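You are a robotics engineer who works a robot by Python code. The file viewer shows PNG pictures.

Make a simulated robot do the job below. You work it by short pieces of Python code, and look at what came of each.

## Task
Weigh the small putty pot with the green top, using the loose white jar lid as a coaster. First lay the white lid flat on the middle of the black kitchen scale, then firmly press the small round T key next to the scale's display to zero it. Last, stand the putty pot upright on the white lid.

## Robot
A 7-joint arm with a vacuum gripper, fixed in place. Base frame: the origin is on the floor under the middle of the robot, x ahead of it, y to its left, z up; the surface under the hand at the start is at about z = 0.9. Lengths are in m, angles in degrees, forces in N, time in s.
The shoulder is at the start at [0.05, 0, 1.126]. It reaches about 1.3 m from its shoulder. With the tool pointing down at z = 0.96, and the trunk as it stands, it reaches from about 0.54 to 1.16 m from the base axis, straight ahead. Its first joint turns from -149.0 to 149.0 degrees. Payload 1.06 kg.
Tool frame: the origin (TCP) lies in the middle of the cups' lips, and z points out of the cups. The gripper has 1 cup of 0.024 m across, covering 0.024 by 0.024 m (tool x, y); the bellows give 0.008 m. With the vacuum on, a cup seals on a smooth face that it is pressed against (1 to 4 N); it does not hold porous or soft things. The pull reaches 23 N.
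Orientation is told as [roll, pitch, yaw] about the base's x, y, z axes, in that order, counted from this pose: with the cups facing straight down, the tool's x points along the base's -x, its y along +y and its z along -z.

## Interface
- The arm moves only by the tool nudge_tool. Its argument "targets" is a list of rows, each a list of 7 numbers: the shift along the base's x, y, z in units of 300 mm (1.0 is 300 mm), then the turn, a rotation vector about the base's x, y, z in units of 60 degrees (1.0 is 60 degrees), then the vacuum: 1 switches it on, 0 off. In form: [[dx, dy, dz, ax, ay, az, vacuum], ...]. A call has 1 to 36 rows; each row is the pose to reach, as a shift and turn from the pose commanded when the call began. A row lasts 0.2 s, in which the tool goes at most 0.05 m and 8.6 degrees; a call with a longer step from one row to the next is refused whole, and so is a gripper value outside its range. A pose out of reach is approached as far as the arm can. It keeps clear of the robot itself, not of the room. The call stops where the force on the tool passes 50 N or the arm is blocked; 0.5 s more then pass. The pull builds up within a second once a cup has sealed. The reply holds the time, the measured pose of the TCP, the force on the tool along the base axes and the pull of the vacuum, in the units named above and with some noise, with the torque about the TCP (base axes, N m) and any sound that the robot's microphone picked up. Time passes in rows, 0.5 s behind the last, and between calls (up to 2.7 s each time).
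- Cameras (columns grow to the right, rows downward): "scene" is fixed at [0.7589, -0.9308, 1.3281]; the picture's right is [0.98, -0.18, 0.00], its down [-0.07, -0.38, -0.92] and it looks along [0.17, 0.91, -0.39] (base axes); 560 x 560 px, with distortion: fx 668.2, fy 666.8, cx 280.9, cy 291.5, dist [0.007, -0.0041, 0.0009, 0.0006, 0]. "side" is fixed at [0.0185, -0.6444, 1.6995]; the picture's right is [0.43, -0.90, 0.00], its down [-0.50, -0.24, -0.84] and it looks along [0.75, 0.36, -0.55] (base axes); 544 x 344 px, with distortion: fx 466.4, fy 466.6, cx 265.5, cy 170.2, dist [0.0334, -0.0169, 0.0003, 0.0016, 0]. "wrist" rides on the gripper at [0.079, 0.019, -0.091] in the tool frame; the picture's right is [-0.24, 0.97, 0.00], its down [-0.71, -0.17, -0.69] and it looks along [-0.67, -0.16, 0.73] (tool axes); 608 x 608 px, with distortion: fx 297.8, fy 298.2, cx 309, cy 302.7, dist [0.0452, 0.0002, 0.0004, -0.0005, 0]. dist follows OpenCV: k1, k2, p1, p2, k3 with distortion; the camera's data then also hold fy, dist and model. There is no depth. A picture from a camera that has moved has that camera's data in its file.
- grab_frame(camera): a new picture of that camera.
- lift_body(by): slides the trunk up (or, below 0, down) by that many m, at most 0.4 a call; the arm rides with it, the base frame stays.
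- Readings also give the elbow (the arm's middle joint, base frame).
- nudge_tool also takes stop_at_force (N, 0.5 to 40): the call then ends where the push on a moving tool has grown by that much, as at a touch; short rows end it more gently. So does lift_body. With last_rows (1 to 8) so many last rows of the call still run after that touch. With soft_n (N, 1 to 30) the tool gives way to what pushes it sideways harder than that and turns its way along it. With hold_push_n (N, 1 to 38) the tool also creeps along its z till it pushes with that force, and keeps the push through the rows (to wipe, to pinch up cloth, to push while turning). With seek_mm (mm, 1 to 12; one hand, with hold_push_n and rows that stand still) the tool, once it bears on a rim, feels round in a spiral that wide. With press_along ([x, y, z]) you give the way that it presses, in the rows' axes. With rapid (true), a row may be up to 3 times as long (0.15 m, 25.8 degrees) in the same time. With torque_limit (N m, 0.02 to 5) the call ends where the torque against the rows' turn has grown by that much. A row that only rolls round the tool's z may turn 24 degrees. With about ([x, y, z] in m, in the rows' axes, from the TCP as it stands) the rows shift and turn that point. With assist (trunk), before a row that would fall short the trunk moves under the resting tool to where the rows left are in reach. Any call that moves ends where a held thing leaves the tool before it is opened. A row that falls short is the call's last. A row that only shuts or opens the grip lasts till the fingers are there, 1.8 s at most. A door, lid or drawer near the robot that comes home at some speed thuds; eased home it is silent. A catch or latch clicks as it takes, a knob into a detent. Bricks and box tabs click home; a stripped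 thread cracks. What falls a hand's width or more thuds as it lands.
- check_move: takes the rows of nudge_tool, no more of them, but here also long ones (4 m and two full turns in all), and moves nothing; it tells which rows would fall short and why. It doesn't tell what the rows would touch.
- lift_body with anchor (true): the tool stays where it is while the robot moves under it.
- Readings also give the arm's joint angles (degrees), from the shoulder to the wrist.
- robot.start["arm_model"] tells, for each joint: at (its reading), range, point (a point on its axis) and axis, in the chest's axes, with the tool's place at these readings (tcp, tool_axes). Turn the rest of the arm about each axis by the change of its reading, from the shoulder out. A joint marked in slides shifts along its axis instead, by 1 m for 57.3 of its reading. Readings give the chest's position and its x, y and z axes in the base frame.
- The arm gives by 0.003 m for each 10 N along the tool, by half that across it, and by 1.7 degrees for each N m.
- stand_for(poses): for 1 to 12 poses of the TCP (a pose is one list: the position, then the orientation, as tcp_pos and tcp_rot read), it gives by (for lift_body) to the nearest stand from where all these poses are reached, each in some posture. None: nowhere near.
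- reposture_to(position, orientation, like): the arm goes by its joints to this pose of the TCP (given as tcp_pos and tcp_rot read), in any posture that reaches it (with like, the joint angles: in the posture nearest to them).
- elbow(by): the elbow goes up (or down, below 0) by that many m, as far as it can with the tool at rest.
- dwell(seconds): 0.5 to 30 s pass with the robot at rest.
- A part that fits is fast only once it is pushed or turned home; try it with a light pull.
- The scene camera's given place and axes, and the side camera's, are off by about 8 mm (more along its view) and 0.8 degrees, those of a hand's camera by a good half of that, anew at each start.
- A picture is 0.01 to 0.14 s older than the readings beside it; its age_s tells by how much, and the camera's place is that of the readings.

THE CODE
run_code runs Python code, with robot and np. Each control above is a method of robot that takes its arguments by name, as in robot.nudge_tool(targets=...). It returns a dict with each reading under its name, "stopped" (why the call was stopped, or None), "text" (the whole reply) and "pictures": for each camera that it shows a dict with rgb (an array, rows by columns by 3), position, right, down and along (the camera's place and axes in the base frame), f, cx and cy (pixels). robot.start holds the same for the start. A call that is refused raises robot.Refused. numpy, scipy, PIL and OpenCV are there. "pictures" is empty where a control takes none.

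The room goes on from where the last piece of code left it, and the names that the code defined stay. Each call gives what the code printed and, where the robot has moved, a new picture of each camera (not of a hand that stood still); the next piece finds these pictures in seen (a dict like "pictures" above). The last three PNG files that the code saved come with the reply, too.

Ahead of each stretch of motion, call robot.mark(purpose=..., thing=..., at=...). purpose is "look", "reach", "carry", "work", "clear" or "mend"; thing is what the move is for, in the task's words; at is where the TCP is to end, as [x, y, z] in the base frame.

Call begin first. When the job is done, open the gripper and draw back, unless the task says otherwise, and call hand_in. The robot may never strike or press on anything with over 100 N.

Request:
begin()

```text
The code runs in /workdir/runs/start0.
t: 0.0
tcp_pos: [0.9354, 0.0856, 1.1857]
tcp_rot: [0.0, 0.0, 0.0]
wrist_force: [0.2, 0.1, -0.4]
ft_torque: [0.0, 0.0, 0.01]
pull: 0.0
joint angles: [-5.6, 105.8, 14.1, 11.4, 0.0, -105.8, 5.6]
elbow: [0.8387, 0.0759, 1.3494]
trunk travel left (down, up): [-0.621, 0.089]
chest position: [0.0, 0.0008, 1.1259]
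chest axes: [[1.0, 0.0, 0.0], [0.0, 1.0, -0.0001], [0.0, 0.0001, 1.0]]
at 0 s; pictures: scene, wrist, side
```

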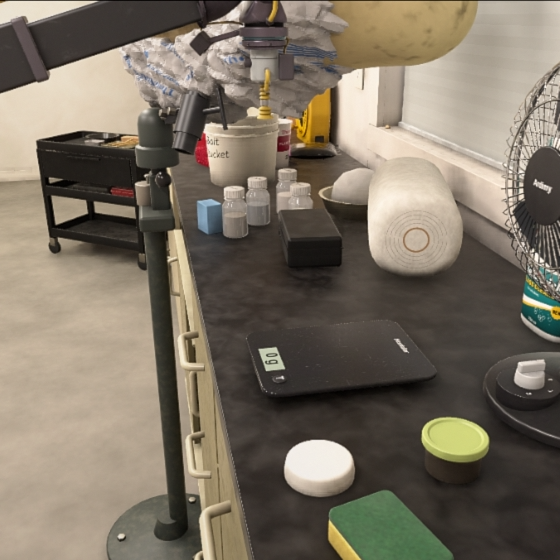

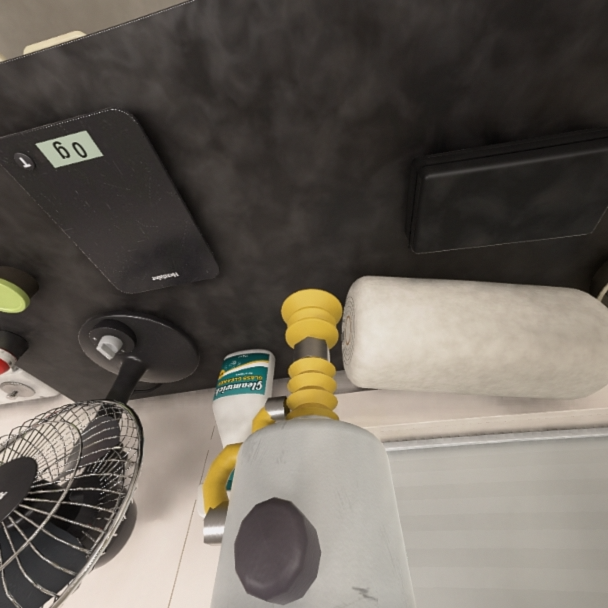

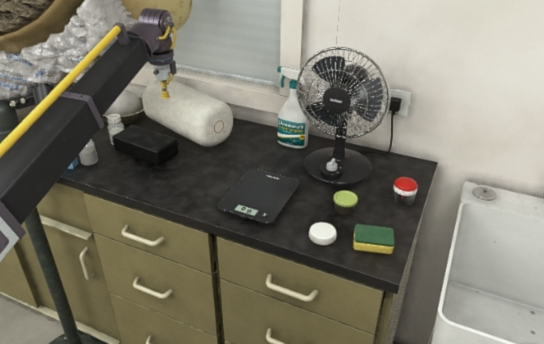

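```python
import cv2, json
from PIL import Image
S=robot.start
print(S.keys())
print(S['arm_model'])
for k,v in S['pictures'].items():
    print(k,{a:(b if a!='rgb' else b.shape) for a,b in v.items()})
def crop(p,box,s,name):
    im=Image.fromarray(p['rgb'] if isinstance(p,dict) else p).crop(box)
    im=im.resize((im.width*s,im.height*s),Image.BICUBIC); im.save(name)
P=S['pictures']
crop(P['scene'],(230,300,510,520),4,'a.png')
crop(P['side'],(200,150,430,270),5,'b.png')
crop(P['wrist'],(0,90,240,330),4,'c.png')
```

```text
dict_keys(['stopped', 'text', 't', 'tcp_pos', 'tcp_rot', 'wrist_force', 'ft_torque', 'pull', 'joint angles', 'elbow', 'trunk travel left (down, up)', 'chest position', 'chest axes', 'pictures', 'arm_model'])
{'at': [-5.55, 105.84, 14.07, 11.4, 0.0, -105.84, 5.56], 'range': [[-147.0, 147.0], [38.0, 138.0], [0.0, 18.0], [0.0, 18.0], [-164.0, 164.0], [-115.0, 115.0], [-172.0, 172.0]], 'point': [[0.05, -0.0001, -0.1299], [0.0499, -0.0001, 0.0001], [0.6299, 0.0563, 0.1654], [0.8395, 0.0767, 0.2251], [0.8395, 0.0767, 0.2251], [0.9352, 0.086, 0.2524], [0.9352, 0.086, 0.1874]], 'axis': [[0.0, 0.0001, -1.0], [0.0968, -0.9953, -0.0001], [0.9575, 0.0931, 0.273], [0.9575, 0.0931, 0.273], [0.9575, 0.0931, 0.273], [0.0968, -0.9953, -0.0001], [0.0001, 0.0001, -1.0]], 'slides': [False, False, True, True, False, False, False], 'tcp': [0.9352, 0.086, 0.0594], 'tool_axes': [[-1.0, 0.0, -0.0001], [0.0, 1.0, 0.0001], [0.0001, 0.0001, -1.0]]}
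scene {'position': array([ 0.7589, -0.9308,  1.3281]), 'right': array([ 0.9828, -0.1848,  0.    ]), 'down': array([-0.072 , -0.3826, -0.9211]), 'along': array([ 0.1702,  0.9052, -0.3893]), 'f': 668.2, 'cx': 280.9, 'cy': 291.5, 'fy': 666.8, 'dist': array([ 0.007 , -0.0041,  0.0009,  0.0006,  0.    ]), 'model': 'radial', 'age_s': 0.094, 'rgb': (560, 560, 3)}
wrist {'position': array([0.8569, 0.105 , 1.2743]), 'right': array([ 2.365e-01,  9.716e-01, -6.000e-04]), 'down': array([ 0.7066, -0.1716,  0.6865]), 'along': array([ 0.667 , -0.1628, -0.7271]), 'f': 297.8, 'cx': 309.0, 'cy': 302.7, 'fy': 298.2, 'dist': array([ 0.0452,  0.0002,  0.0004, -0.0005,  0.    ]), 'model': 'radial', 'age_s': 0.097, 'rgb': (608, 608, 3)}
side {'position': array([ 0.0185, -0.6444,  1.6995]), 'right': array([ 0.4317, -0.902 ,  0.    ]), 'down': array([-0.4954, -0.2371, -0.8357]), 'along': array([ 0.7538,  0.3608, -0.5492]), 'f': 466.4, 'cx': 265.5, 'cy': 170.2, 'fy': 466.6, 'dist': array([ 0.0334, -0.0169,  0.0003,  0.0016,  0.    ]), 'model': 'radial', 'age_s': 0.092, 'rgb': (344, 544, 3)}
at 0 s; pictures: a.png, b.png, c.png
```

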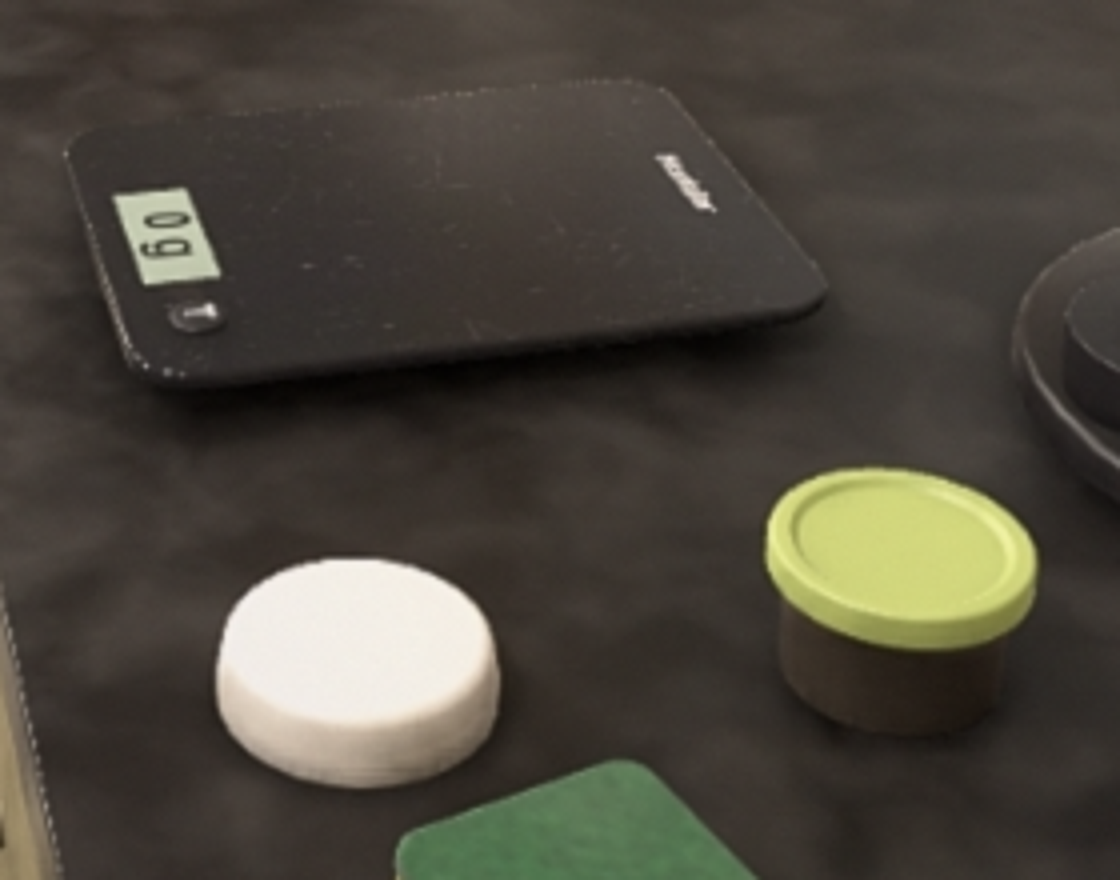

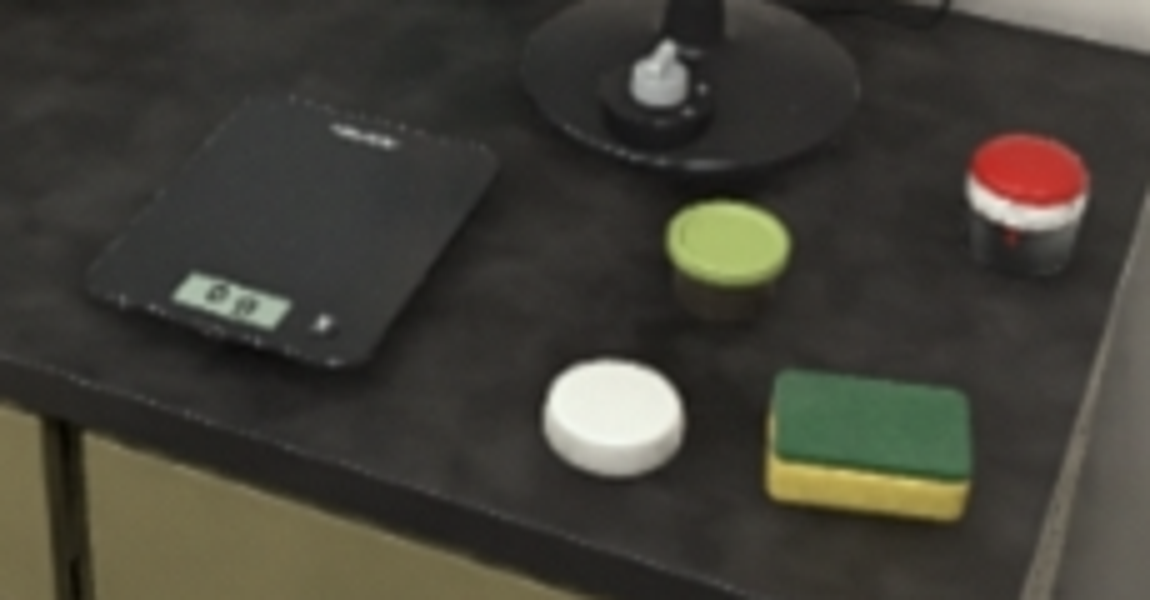

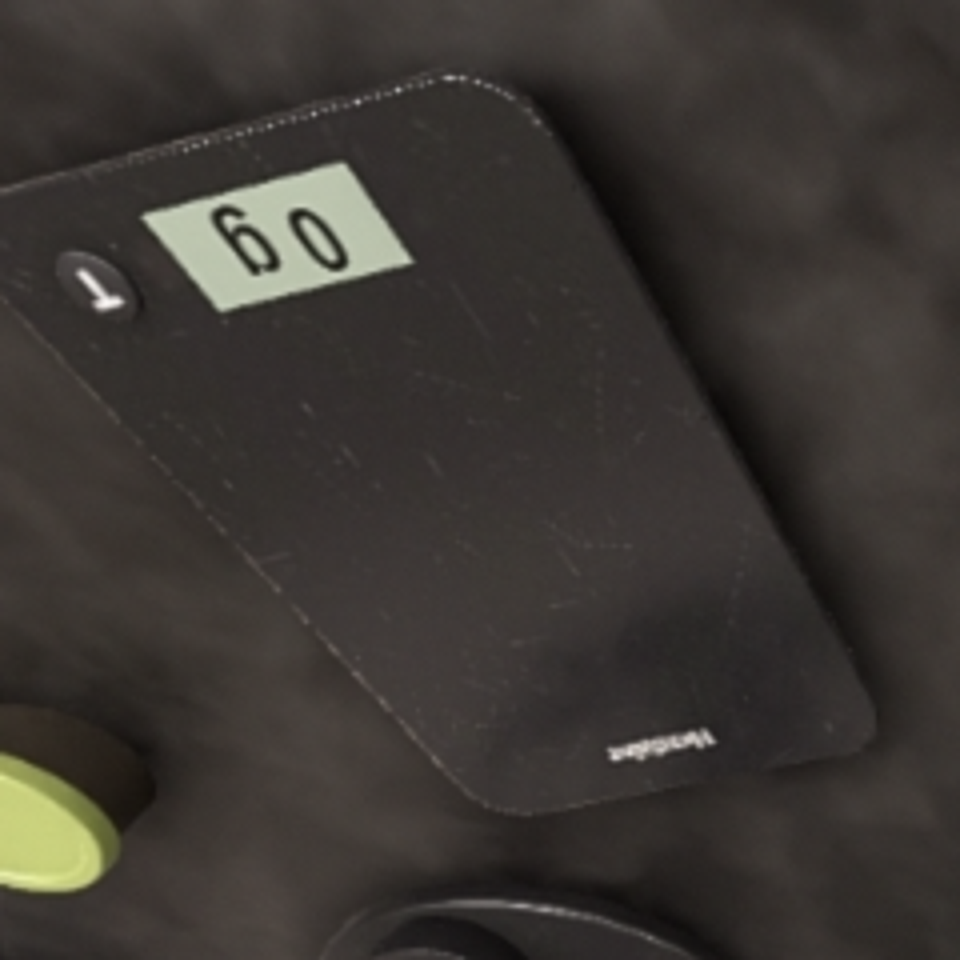

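```python
from scipy.optimize import least_squares
from scipy.spatial.transform import Rotation as Rot
def KM(p): return np.array([[p['f'],0,p['cx']],[0,p['fy'],p['cy']],[0,0,1.]])
def RM(p):
    M=np.array([p['right'],p['down'],p['along']],float)
    u,s,vt=np.linalg.svd(M); return u@vt
def ray(p,uv):
    n=cv2.undistortPoints(np.array([[uv]],float),KM(p),np.array(p['dist'],float))[0,0]
    d=RM(p).T@np.array([n[0],n[1],1.]); return np.array(p['position'],float),d/np.linalg.norm(d)
def proj(p,X):
    X=np.atleast_2d(np.array(X,float))
    c=(X-p['position'])@RM(p).T
    return cv2.projectPoints(c,np.zeros(3),np.zeros(3),KM(p),np.array(p['dist'],float))[0][:,0]
def onz(p,uv,z):
    o,d=ray(p,uv); return o+d*(z-o[2])/d[2]
def tri(obs):
    A=np.zeros((3,3));b=np.zeros(3);R=[]
    for p,uv in obs:
        o,d=ray(p,uv);M=np.eye(3)-np.outer(d,d);A+=M;b+=M@o;R.append((o,M))
    X=np.linalg.solve(A,b); return X.round(4),[round(float(np.linalg.norm(M@(X-o))),4) for o,M in R]
def cc(box,s): return lambda U,V:(box[0]+U/s-.5,box[1]+V/s-.5)
a=cc((230,300),4);b=cc((200,150),5);c=cc((0,90),4)
F={'T':dict(scene=a(198,313),side=b(322,322),wrist=c(98,288)),
'dNL':dict(scene=a(113,195),side=b(172,301),wrist=c(346,162)),
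'dFL':dict(scene=a(187,187),side=b(192,272),wrist=c(414,261)),
'dFR':dict(scene=a(221,278),side=b(292,298),wrist=c(222,313)),
'dNR':dict(scene=a(144,285),side=b(273,329),wrist=c(141,215)),
'logo':dict(scene=a(686,183),side=b(365,136),wrist=c(662,746)),
'lid':dict(scene=a(357,640),side=b(613,402)),
'pot':dict(scene=a(902,543),side=b(728,236)),
}
for k,v in F.items(): print(k,tri([(P[n],uv) for n,uv in v.items()]))
for n in P: print(n,proj(P[n],S['tcp_pos']))
crop(P['scene'],(220,20,320,140),8,'a.png')
crop(P['side'],(130,40,200,110),10,'b.png')
crop(P['wrist'],(260,270,360,370),8,'c.png')
```

```text
T (array([ 0.8955, -0.2248,  0.9167]), [0.0095, 0.0059, 0.0075])
dNL (array([ 0.8825, -0.1403,  0.9131]), [0.0085, 0.0048, 0.0082])
dFL (array([ 0.9073, -0.1394,  0.9144]), [0.0087, 0.0054, 0.0075])
dFR (array([ 0.908 , -0.2003,  0.9147]), [0.0103, 0.0062, 0.0074])
dNR (array([ 0.8828, -0.2013,  0.9136]), [0.009, 0.0052, 0.0076])
logo (array([ 1.0721, -0.1678,  0.915 ]), [0.008, 0.0042, 0.0081])
lid (array([ 0.9043, -0.3825,  0.909 ]), [0.0069, 0.0069])
pot (array([ 1.0432, -0.3971,  0.9287]), [0.005, 0.005])
scene [[271.38055903 112.22873123]]
wrist [[308.42642531 297.64821622]]
side [[166.36145959  95.42347038]]
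at 0 s; pictures: a.png, b.png, c.png
```

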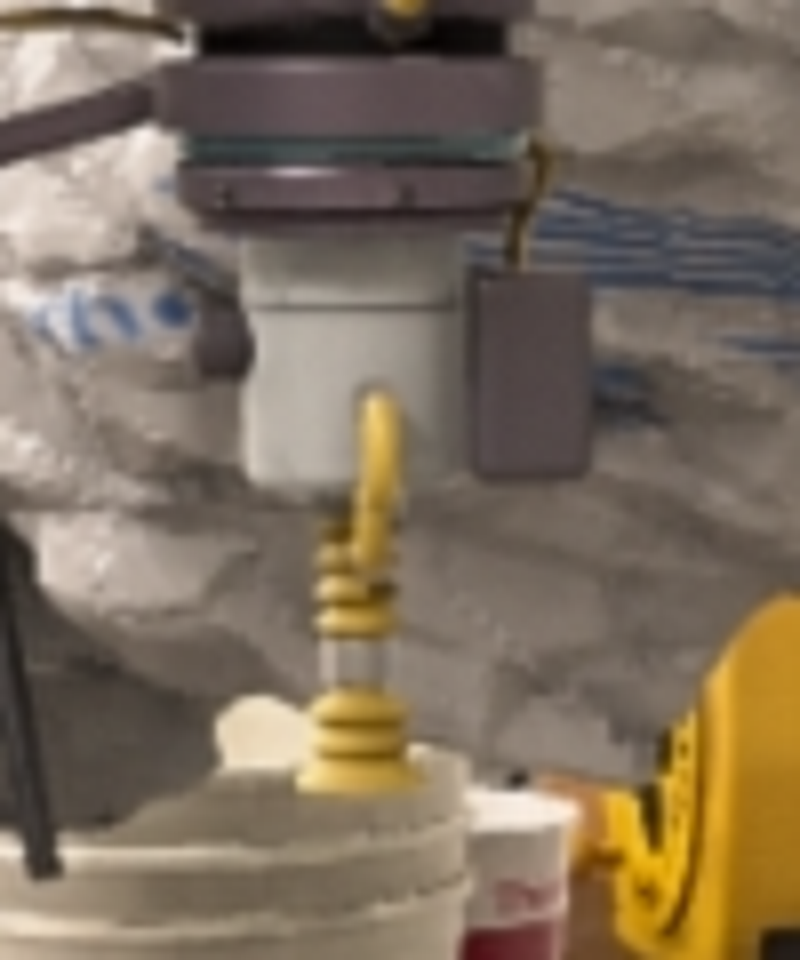

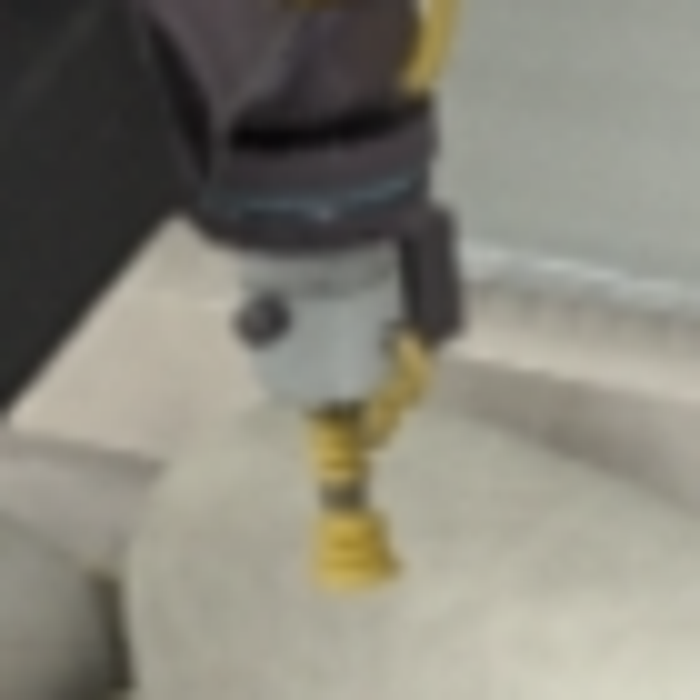

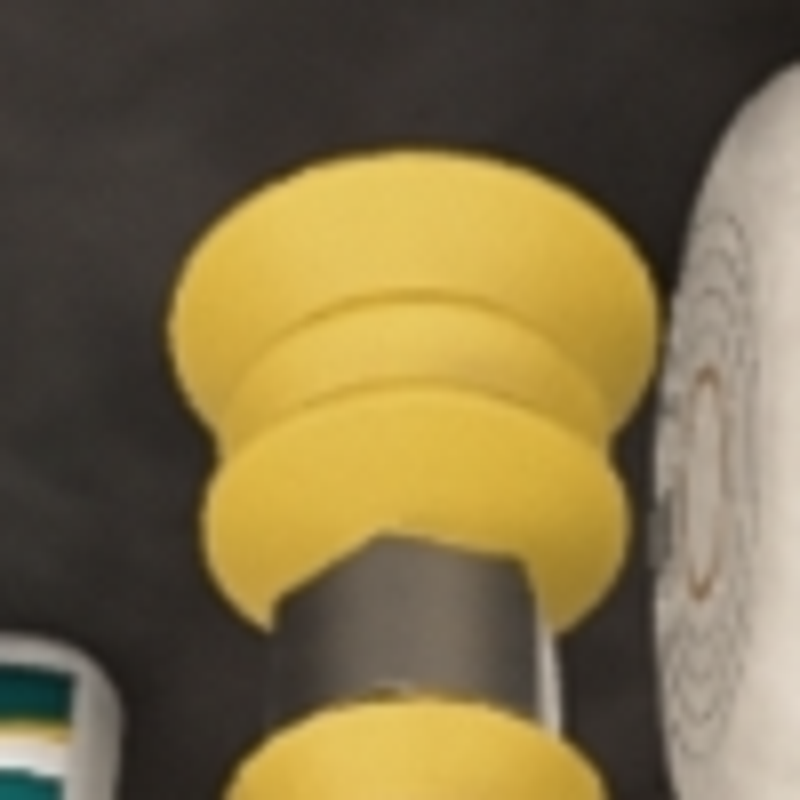

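```python
crop(P['scene'],(440,40,560,460),3,'a.png')
crop(P['side'],(270,30,430,220),5,'b.png')
crop(P['wrist'],(0,300,300,608),3,'c.png')
for i in range(3):
    r=robot.grab_frame(camera='wrist'); print(r.keys(), r['pictures']['wrist']['position'], r.get('tcp_pos'))
```

```text
dict_keys(['stopped', 'text', 'taken', 'pictures']) [0.8569 0.105  1.2743] None
dict_keys(['stopped', 'text', 'taken', 'pictures']) [0.8569 0.105  1.2743] None
dict_keys(['stopped', 'text', 'taken', 'pictures']) [0.8569 0.105  1.2743] None
at 0 s; pictures: a.png, b.png, c.png
```

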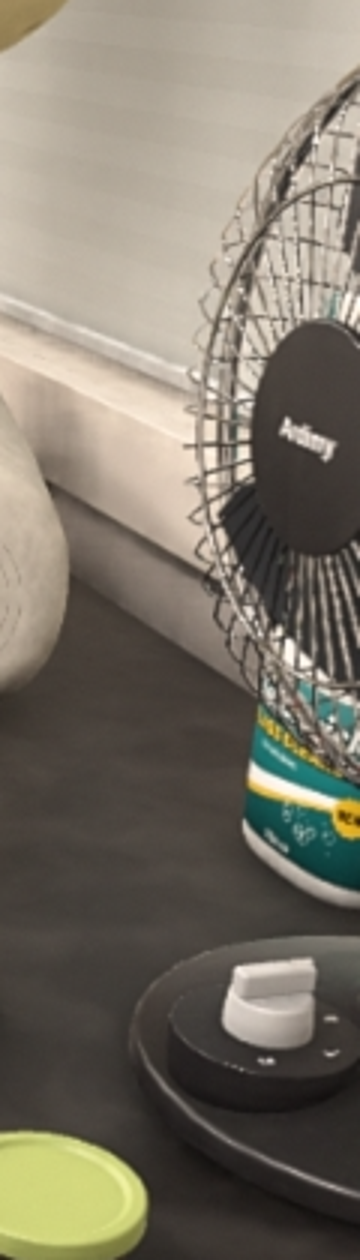

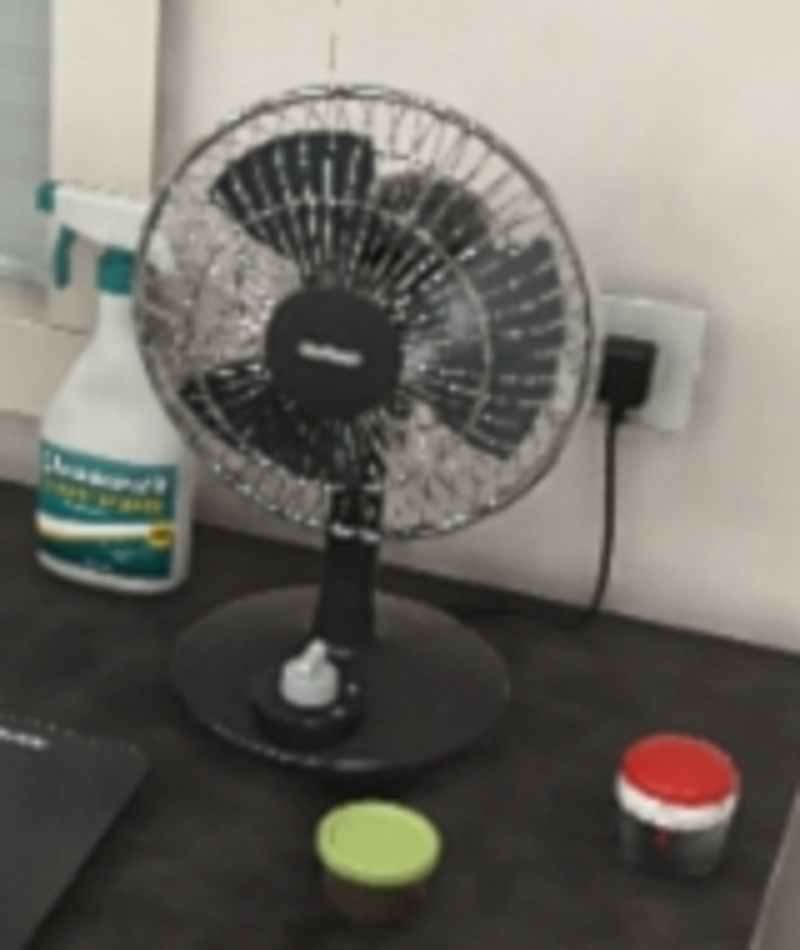

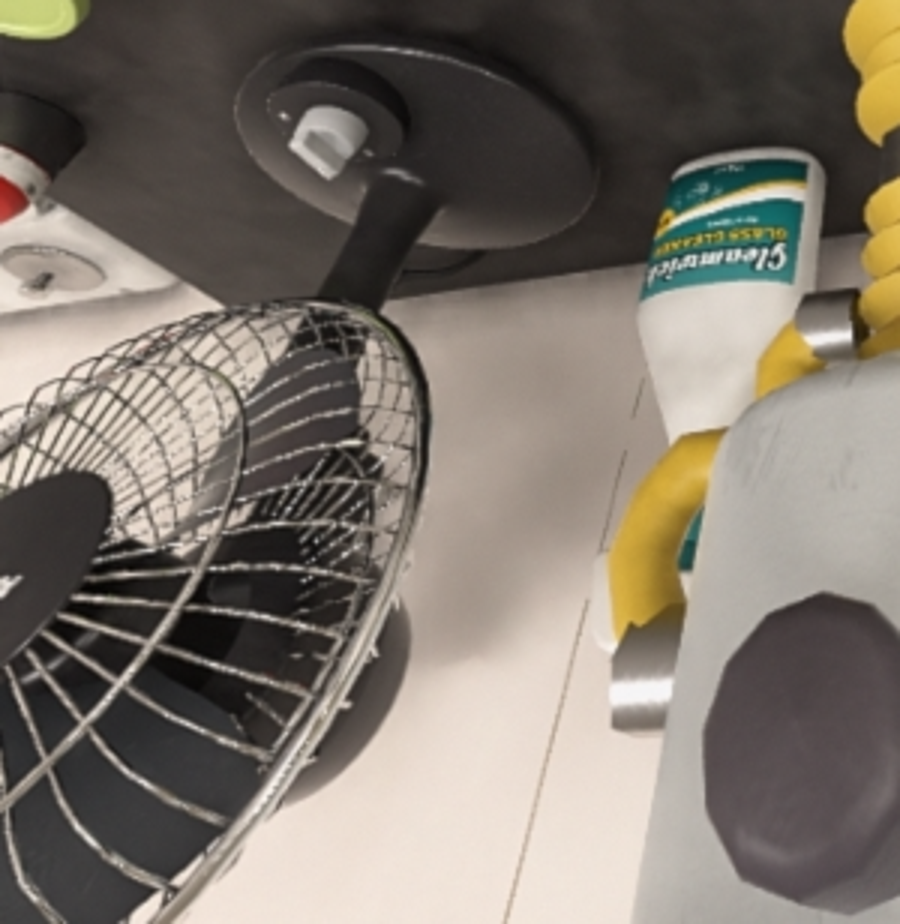

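```python
a2=cc((440,40),3);b2=cc((270,30),5);c2=cc((0,300),3)
F['fanlogo']=dict(scene=a2(308,438),side=b2(331,353))
F['knob']=dict(scene=a2(275,968),side=b2(313,655),wrist=c2(313,160))
a3=cc((220,20),8);b3=cc((130,40),10);c3=cc((260,270),8)
PICS={'scene':P['scene'],'side':P['side'],'wrist':P['wrist']}
KNOWN=[('scene',S['tcp_pos'],a3(361,785)),('side',S['tcp_pos'],b3(355,572))]
# cup outline in wrist
def cup_outline(p):
    im=p['rgb'].astype(np.float32); y=im[...,0]-im[...,2]
    pts=[]
    for th in np.radians(np.linspace(-190,5,27)):
        rr=np.arange(10,36,.1); u=311.3+rr*np.cos(th); v=310+rr*np.sin(th)
        val=cv2.remap(im[...,0],u[None].astype(np.float32),v[None].astype(np.float32),cv2.INTER_LINEAR)[0]
        g=val[:-10]-val[10:]; i=np.argmax(g)+5; pts.append((u[i],v[i]))
    return np.array(pts)
CUP=cup_outline(P['wrist'])
def adj(p,x):
    q=dict(p); R=RM(p); q['position']=np.array(p['position'])+R.T@x[:3]
    R2=Rot.from_rotvec(x[3:6]).as_matrix()@R
    q['right'],q['down'],q['along']=R2; return q
def kind(n): return 0 if n.startswith('scene') else 1 if n.startswith('side') else 2
def BA(extra=None,verbose=True):
    names=list(F)
    X0=[tri([(PICS[n],uv) for n,uv in F[k].items()])[0] for k in names]
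    x0=np.r_[np.zeros(18),np.ravel(X0)]
    def cams(x): return {n:adj(p,x[6*kind(n):6*kind(n)+6]) for n,p in PICS.items()}
    def res(x):
        C=cams(x); r=[]
        for i,k in enumerate(names):
            for n,uv in F[k].items(): r+=list((proj(C[n],x[18+3*i:21+3*i])[0]-uv)/(1.0 if k in('lid','pot','knob','fanlogo','logo') else 0.5))
        for n,X,uv in KNOWN: r+=list((proj(C[n],X)[0]-uv)/0.7)
        t=np.array(S['tcp_pos'])
        for uv in CUP[::3]: r.append((np.linalg.norm(onz(C['wrist'],uv,t[2])-t)-0.012)/0.001)
        for j,(sp,sr) in enumerate([(.006,.6),(.006,.6),(.003,.35)]):
            r+=list(x[6*j:6*j+3]/(sp*np.array([1,1,1.5])))+list(x[6*j+3:6*j+6]/np.radians(sr))
        pts={k:x[18+3*i:21+3*i] for i,k in enumerate(names)}
        for k in('dFL','dFR','dNR','logo'): r.append((pts[k][2]-pts['dNL'][2])/0.0005)
        if extra: r+=extra(pts,C)
        return np.array(r)
    s=least_squares(res,x0,x_scale=0.01)
    sd=np.sqrt(np.diag(np.linalg.inv(s.jac.T@s.jac)))
    pts={k:s.x[18+3*i:21+3*i] for i,k in enumerate(names)}
    if verbose:
        print('cost',s.cost,len(s.fun),len(s.x))
        for j in range(3): print((s.x[6*j:6*j+3]*1000).round(1),np.degrees(s.x[6*j+3:6*j+6]).round(2))
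        for i,k in enumerate(names): print(k,pts[k].round(4),(sd[18+3*i:21+3*i]*1000).round(1))
    return s.x[:18],pts,cams(s.x)
XC,PT,C=BA()
t=np.array(S['tcp_pos'])
print([round(np.linalg.norm(onz(C['wrist'],uv,t[2])-t)*1000,1) for uv in CUP])
```

```text
cost 8.79934150087503 89 48
[ 3.9 -3.7 10.6] [-0.37 -0.23 -0.45]
[ 0.8  0.6 -8.2] [-0.06 -0.2  -0.21]
[-0.7 -5.  -2.1] [-0.07  0.12  0.07]
T [ 0.8956 -0.2254  0.9208] [1.9 2.4 2.1]
dNL [ 0.8834 -0.1402  0.9185] [1.7 2.  2. ]
dFL [ 0.9076 -0.1402  0.9188] [1.7 1.9 2. ]
dFR [ 0.908  -0.201   0.9184] [1.8 2.2 2. ]
dNR [ 0.8833 -0.2011  0.9183] [1.9 2.3 2. ]
logo [ 1.0716 -0.1702  0.9185] [2.3 2.3 2. ]
lid [ 0.905  -0.3861  0.9168] [2.7 4.1 3.6]
pot [ 1.0398 -0.4034  0.9387] [3.4 4.4 3.7]
fanlogo [ 1.1475 -0.3219  1.1671] [3.8 4.4 2.5]
knob [ 1.1659 -0.3216  0.9635] [2.9 3.  2.5]
[np.float64(12.5), np.float64(12.5), np.float64(12.0), np.float64(12.0), np.float64(11.9), np.float64(12.0), np.float64(11.9), np.float64(11.8), np.float64(11.7), np.float64(11.8), np.float64(11.8), np.float64(11.5), np.float64(11.8), np.float64(11.8), np.float64(11.8), np.float64(11.8), np.float64(11.7), np.float64(12.1), np.float64(12.1), np.float64(11.9), np.float64(12.0), np.float64(12.1), np.float64(12.2), np.float64(12.4), np.float64(12.4), np.float64(12.5), np.float64(12.7)]
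at 0 s; pictures: none, as the robot has not moved
```

```python
def rect(p,z,xr,yr,res=0.0004,gamma=0.7,grid=0.02):
    xs=np.arange(xr[1],xr[0],-res); ys=np.arange(yr[1],yr[0],-res)
    Y,X=np.meshgrid(ys,xs); pts=np.stack([X.ravel(),Y.ravel(),np.full(X.size,z)],1)
    c_=(pts-p['position'])@RM(p).T; x=c_[:,0]/c_[:,2]; y=c_[:,1]/c_[:,2]; r2=x*x+y*y
    k1,k2,p1,p2,k3=p['dist']; f=1+k1*r2+k2*r2*r2
    u=(x*f+2*p1*x*y+p2*(r2+2*x*x))*p['f']+p['cx']; v=(y*f+p1*(r2+2*y*y)+2*p2*x*y)*p['fy']+p['cy']
    im=cv2.remap(p['rgb'],u.reshape(X.shape).astype(np.float32),v.reshape(X.shape).astype(np.float32),cv2.INTER_CUBIC)
    im=(255*(im/255.)**gamma).astype(np.uint8)
    if grid:
        for gx in np.arange(np.ceil(xr[0]/grid)*grid,xr[1],grid):
            i=int(round((xr[1]-gx)/res)); cv2.putText(im,'%.2f'%gx,(0,i),0,.4,(255,255,0))
            for gy in np.arange(np.ceil(yr[0]/grid)*grid,yr[1],grid):
                j=int(round((yr[1]-gy)/res)); cv2.drawMarker(im,(j,i),(255,0,0),cv2.MARKER_CROSS,6)
        for gy in np.arange(np.ceil(yr[0]/grid)*grid,yr[1],grid):
            j=int(round((yr[1]-gy)/res)); cv2.putText(im,'%.2f'%gy,(j-20,12),0,.35,(255,255,0))
    return im
Image.fromarray(rect(C['scene'],.9185,(.84,1.12),(-.46,-.06))).save('a.png')
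Image.fromarray(rect(C['wrist'],.9185,(.84,1.12),(-.46,-.06))).save('b.png')
Image.fromarray(rect(C['side'],.9185,(.84,1.12),(-.46,-.06))).save('c.png')
print(robot.stand_for(poses=[[.905,-.386,.91,0,0,0],[.905,-.386,1.0,0,0,0],[1.04,-.403,.93,0,0,0],[1.04,-.403,1.02,0,0,0],[.98,-.17,.93,0,0,0],[.8956,-.2254,.905,0,0,0]]))
t=np.array(S['tcp_pos'])
rows=[list((np.array(q)-t)/.3)+[0,0,0,0] for q in [[.905,-.386,.98],[.905,-.386,.91],[.98,-.17,.96],[.8956,-.2254,.905],[1.04,-.403,1.0],[1.04,-.403,.93],[.98,-.17,1.0]]]
print(robot.check_move(targets=rows)['text'])
```

```text
{'stopped': None, 'text': 'by: None', 'by': None, 'pictures': {}}
every row is in reach
at 0 s; pictures: scene, wrist, side, a.png, b.png, c.png
```

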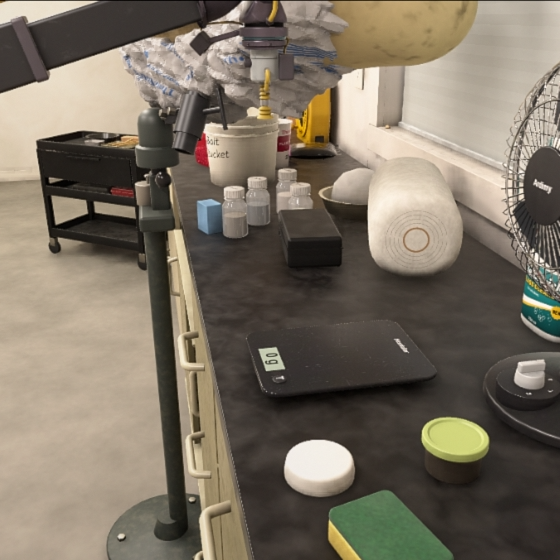

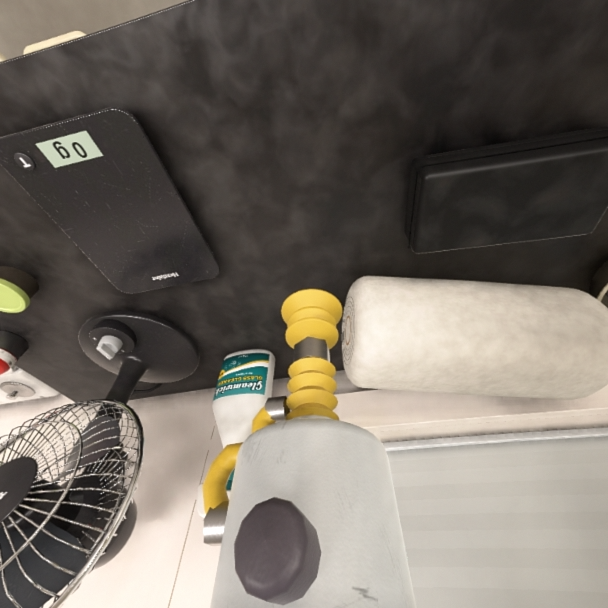

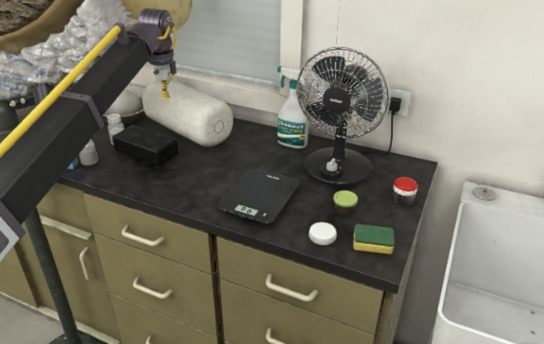

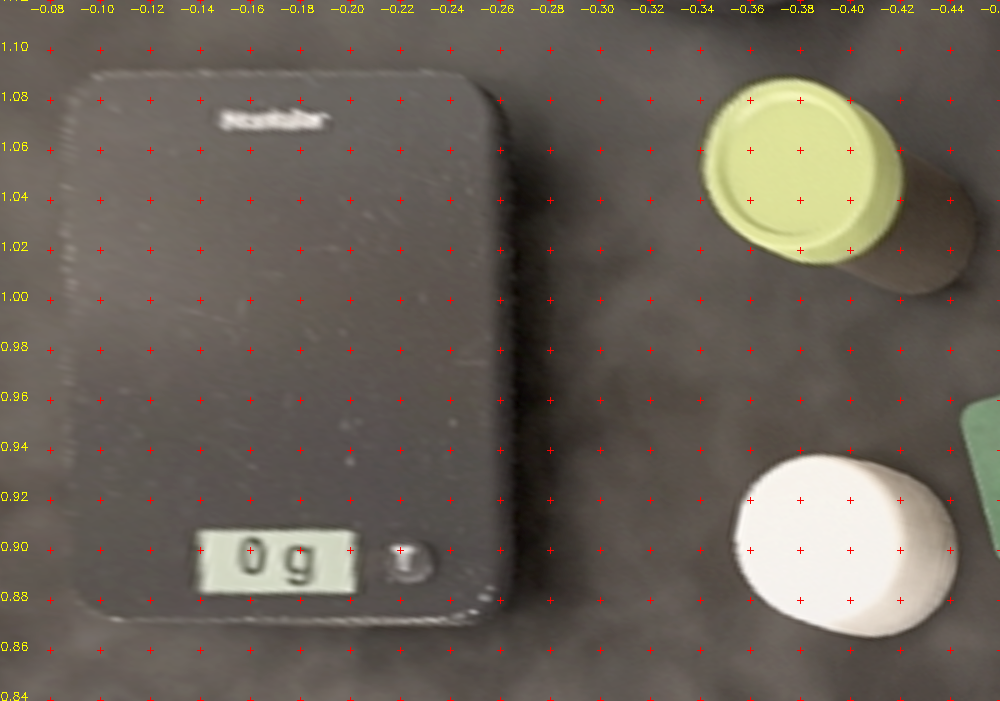

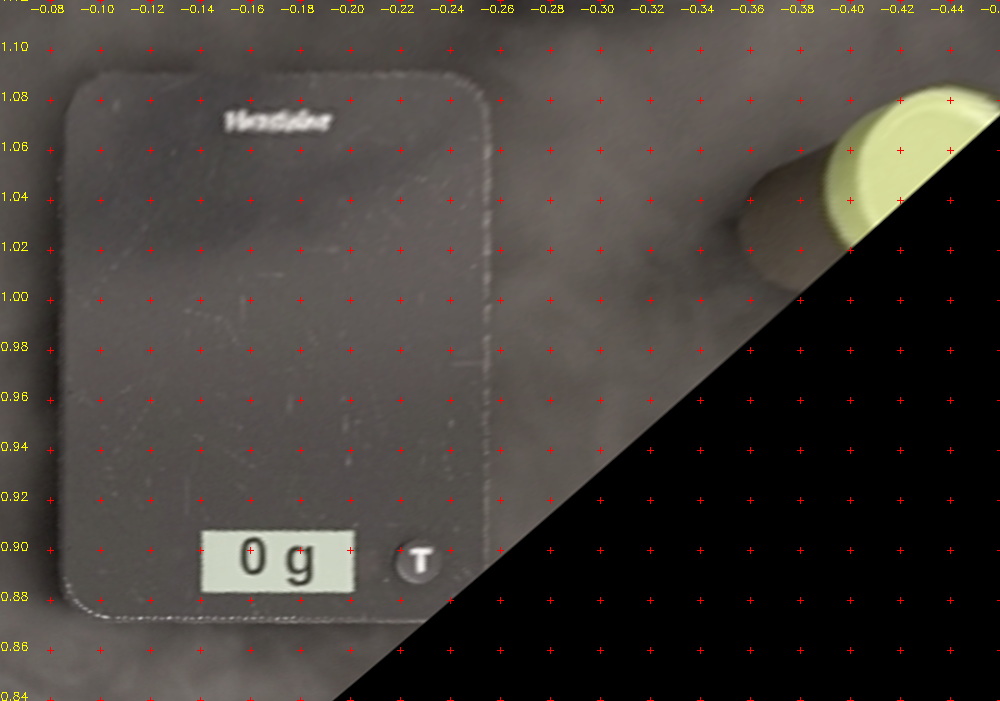

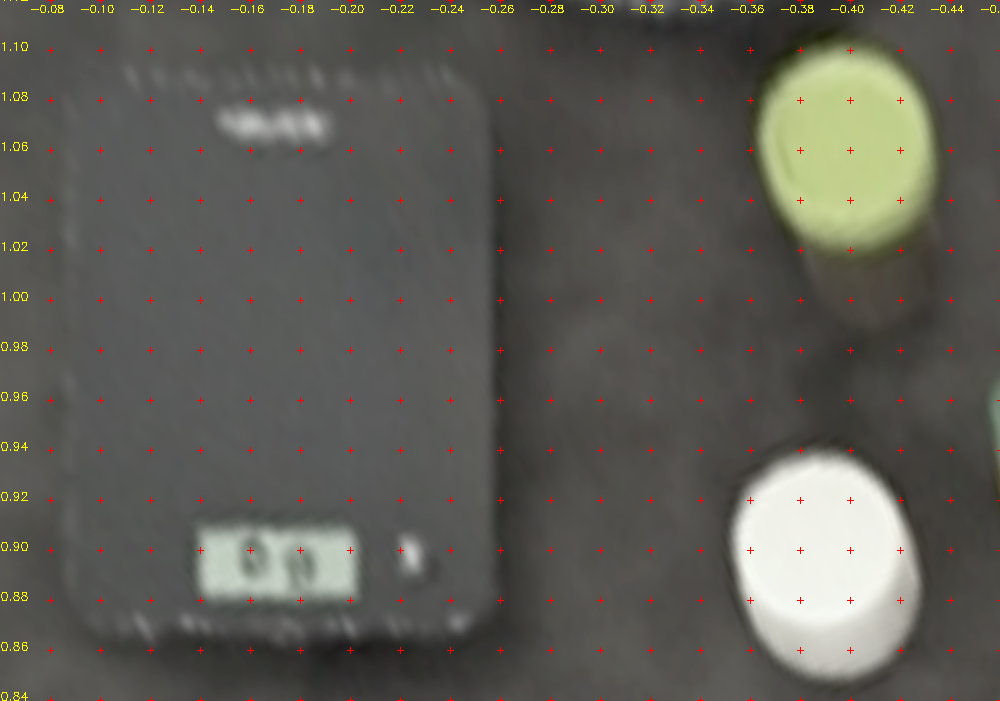

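```python
for q in [[.905,-.386,.91],[.905,-.386,1.0],[1.04,-.403,.93],[1.04,-.403,1.02],[.98,-.17,.93],[.8956,-.2254,.905]]:
    print(q,robot.stand_for(poses=[q+[0,0,0]])['text'])
CMD=np.array(S['tcp_pos'],float)
def rows_for(pts,vac):
    vac=np.broadcast_to(vac,len(pts))
    return [[float(v) for v in (np.array(q)-CMD)/.3]+[0,0,0,int(g)] for q,g in zip(pts,vac)]
def go(pts,vac,**kw):
    global CMD
    r=robot.nudge_tool(targets=rows_for(pts,vac),**kw)
    CMD=np.array(pts[-1],float) if not r['stopped'] else np.array(r['tcp_pos'],float)
    print(r['text']); return r
def bez(ctrl,n):
    from math import comb
    ctrl=np.array(ctrl,float); m=len(ctrl)-1; u=np.linspace(0,1,400)
    B=sum(comb(m,i)*(u**i*(1-u)**(m-i))[:,None]*ctrl[i] for i in range(m+1))
    L=np.r_[0,np.cumsum(np.linalg.norm(np.diff(B,axis=0),axis=1))]
    tt=np.arange(1,n+1)/n; s=(3*tt**2-2*tt**3)*L[-1]
    return np.stack([np.interp(s,L,B[:,k]) for k in range(3)],1)
goal=np.array([.905,-.386,.975])
path=bez([CMD,[.905,-.386,1.09],goal],18)
print(np.linalg.norm(np.diff(np.vstack([CMD,path]),axis=0),axis=1).max())
chk=robot.check_move(targets=rows_for(path,0))['text']; print(chk)
if 'every row is in reach' in chk:
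    robot.mark(purpose='reach',thing='white jar lid',at=[.905,-.386,.917])
    r1=go(path,0)
```

```text
[0.905, -0.386, 0.91] by: 0.0
[0.905, -0.386, 1.0] by: 0.0
[1.04, -0.403, 0.93] by: None
[1.04, -0.403, 1.02] by: None
[0.98, -0.17, 0.93] by: 0.0
[0.8956, -0.2254, 0.905] by: 0.0
0.04470098163420917
every row is in reach
t: 4.2
tcp_pos: [0.9046, -0.3862, 0.9736]
tcp_rot: [0.0, 0.0, 0.0]
wrist_force: [0.3, 0.9, 1.0]
ft_torque: [0.01, 0.0, 0.02]
pull: 0.0
joint angles: [24.3, 92.5, 14.3, 12.0, 0.0, -92.5, -24.3]
elbow: [0.8155, -0.345, 1.1626]
joints allow a turn about the tool's z of: [190.0, -140.0]
trunk travel left (down, up): [-0.621, 0.089]
chest position: [-0.0001, 0.0007, 1.1259]
chest axes: [[1.0, 0.0, 0.0], [0.0, 1.0, 0.0], [0.0, 0.0, 1.0]]
at 4 s; pictures: scene, wrist, side
```

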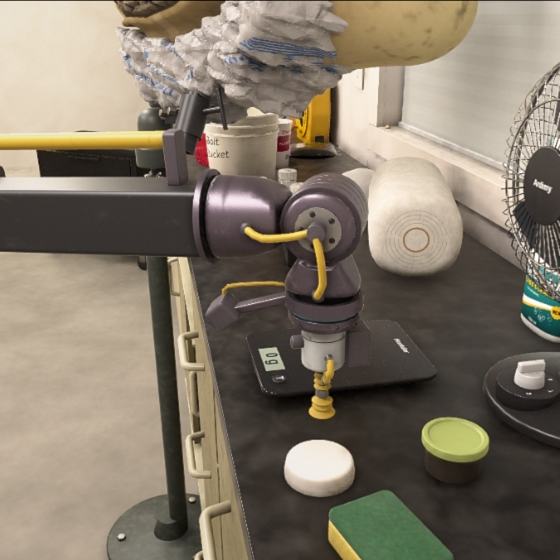

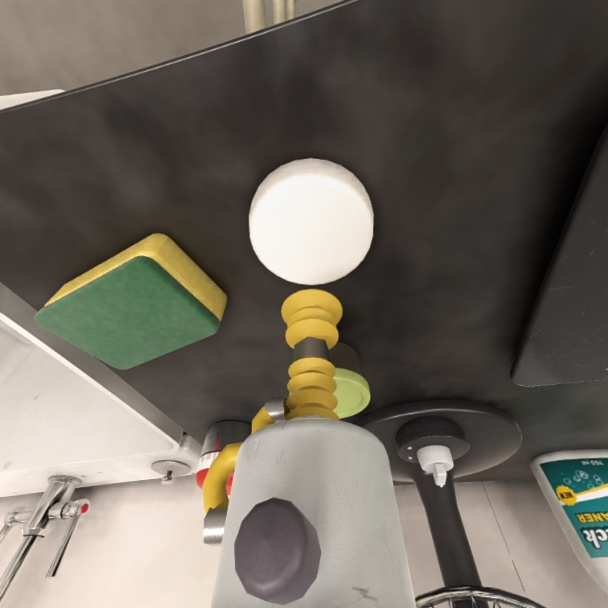

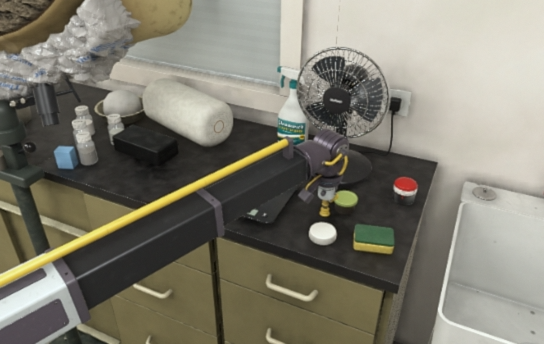

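```python
P1=dict(seen)
print(P1['wrist']['position'],P1['wrist']['position']-r1['tcp_pos'])
crop(P1['scene'],(270,380,370,510),8,'a.png')
crop(P1['wrist'],(230,140,390,300),6,'b.png')
w=adj(P1['wrist'],XC[12:18])
Image.fromarray(rect(w,.917,(.85,.96),(-.44,-.33),res=0.00015,gamma=2,grid=.01)).save('c.png')
print(proj(C['scene'],r1['tcp_pos']),proj(C['side'],r1['tcp_pos']))
print(robot.check_move(targets=rows_for([[1.04,-.403,.99],[1.04,-.403,.925],[1.045,-.405,.925],[1.05,-.41,.925],[1.06,-.41,.925]],0))['text'])
```

```text
[ 0.8266 -0.3674  1.0635] [-0.078   0.0188  0.0899]
[[319.30869284 410.85076778]] [[323.58508937 212.77352714]]
every row is in reach
at 4 s; pictures: scene, wrist, side, a.png, b.png, c.png
```

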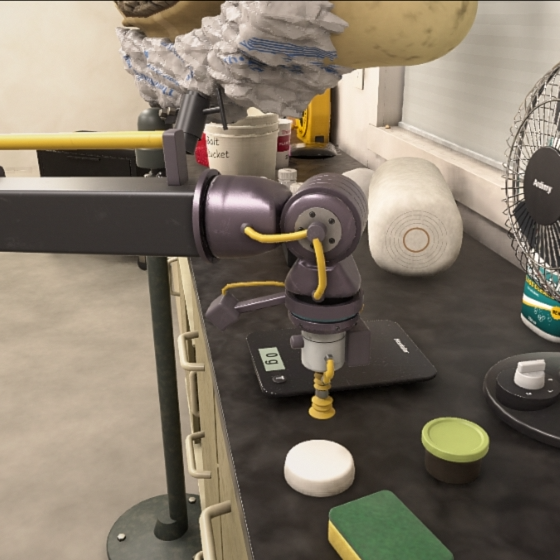

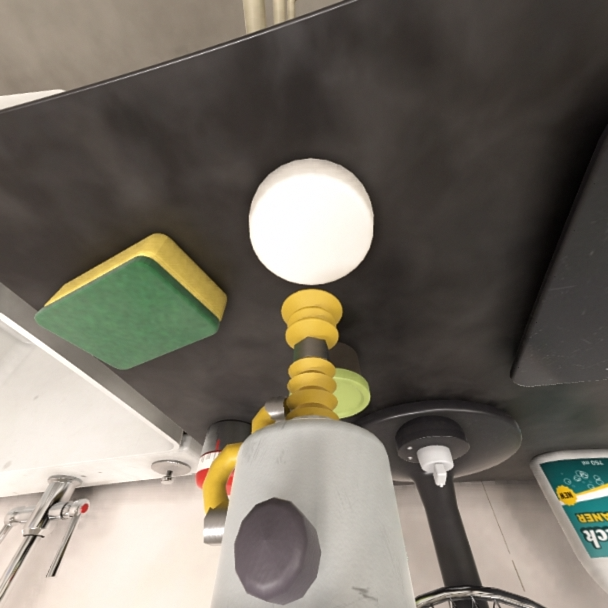

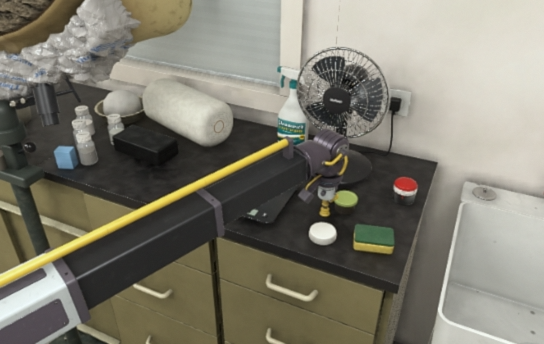

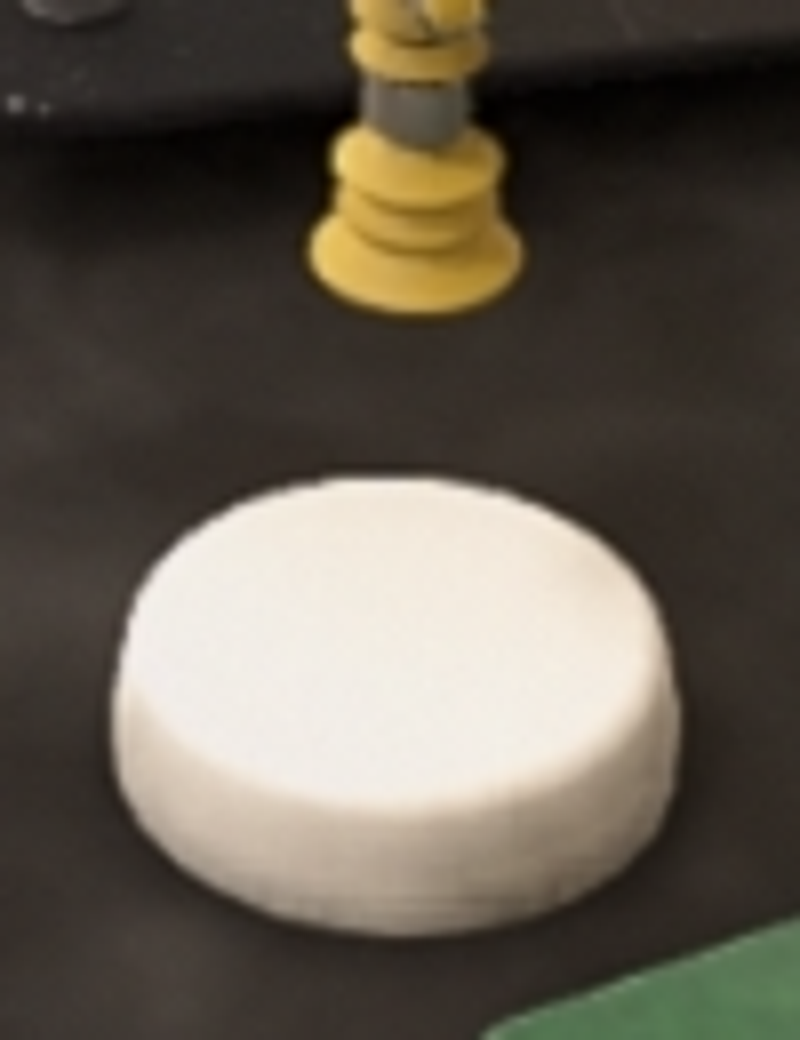

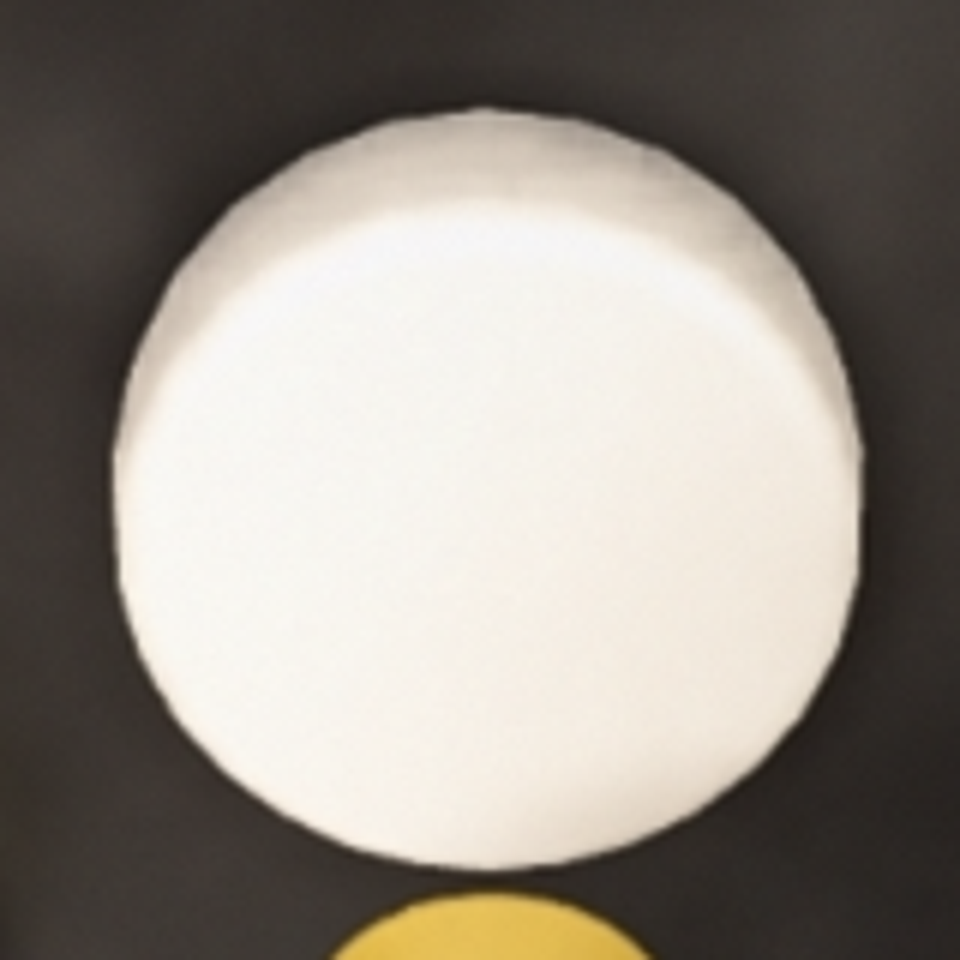

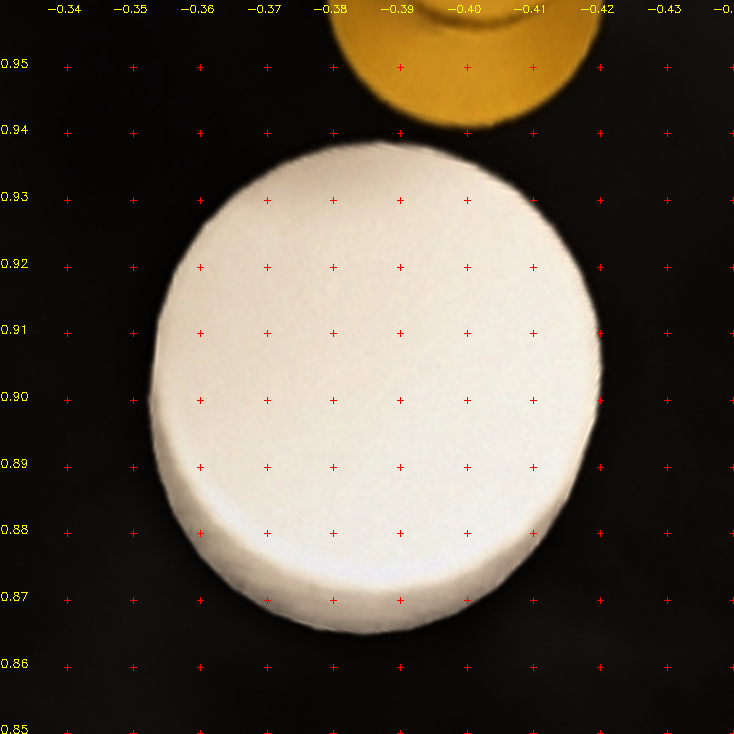

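```python
robot.mark(purpose='reach',thing='white jar lid',at=[.905,-.3863,.915])
r=go(bez([CMD,[.905,-.3863,.930]],4),0)
pts=[[.905,-.3863,z] for z in np.arange(.927,.9065,-.0025)]
r2=go(pts,1,stop_at_force=3)
```

```text
t: 5.4
tcp_pos: [0.9058, -0.386, 0.9289]
tcp_rot: [0.0, 0.0, 0.0]
wrist_force: [-0.3, 1.1, 0.0]
ft_torque: [0.02, 0.03, -0.04]
pull: 0.1
joint angles: [24.3, 89.8, 14.3, 12.0, 0.0, -89.8, -24.3]
elbow: [0.8136, -0.3459, 1.1248]
joints allow a turn about the tool's z of: [190.0, -140.0]
trunk travel left (down, up): [-0.621, 0.089]
chest position: [-0.0001, 0.0007, 1.1259]
chest axes: [[1.0, 0.0, 0.0], [0.0, 1.0, 0.0], [0.0, 0.0, 1.0]]
t: 7.0
tcp_pos: [0.9035, -0.3865, 0.9198]
tcp_rot: [0.0, 0.0, 0.0]
wrist_force: [-0.2, -0.3, 0.7]
ft_torque: [0.01, 0.01, -0.02]
pull: 22.6
joint angles: [24.3, 89.2, 14.3, 12.0, 0.0, -89.2, -24.3]
elbow: [0.8153, -0.3442, 1.1136]
joints allow a turn about the tool's z of: [190.0, -140.0]
trunk travel left (down, up): [-0.621, 0.089]
chest position: [-0.0001, 0.0007, 1.1258]
chest axes: [[1.0, 0.0, 0.0], [0.0, 1.0, 0.0], [0.0, 0.0, 1.0]]
stopped in row 5: the force on the tool changed by as much as was asked; the commanded pose now lies on the row's line, as far along as the tool got
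at 7 s; pictures: scene, wrist, side
```

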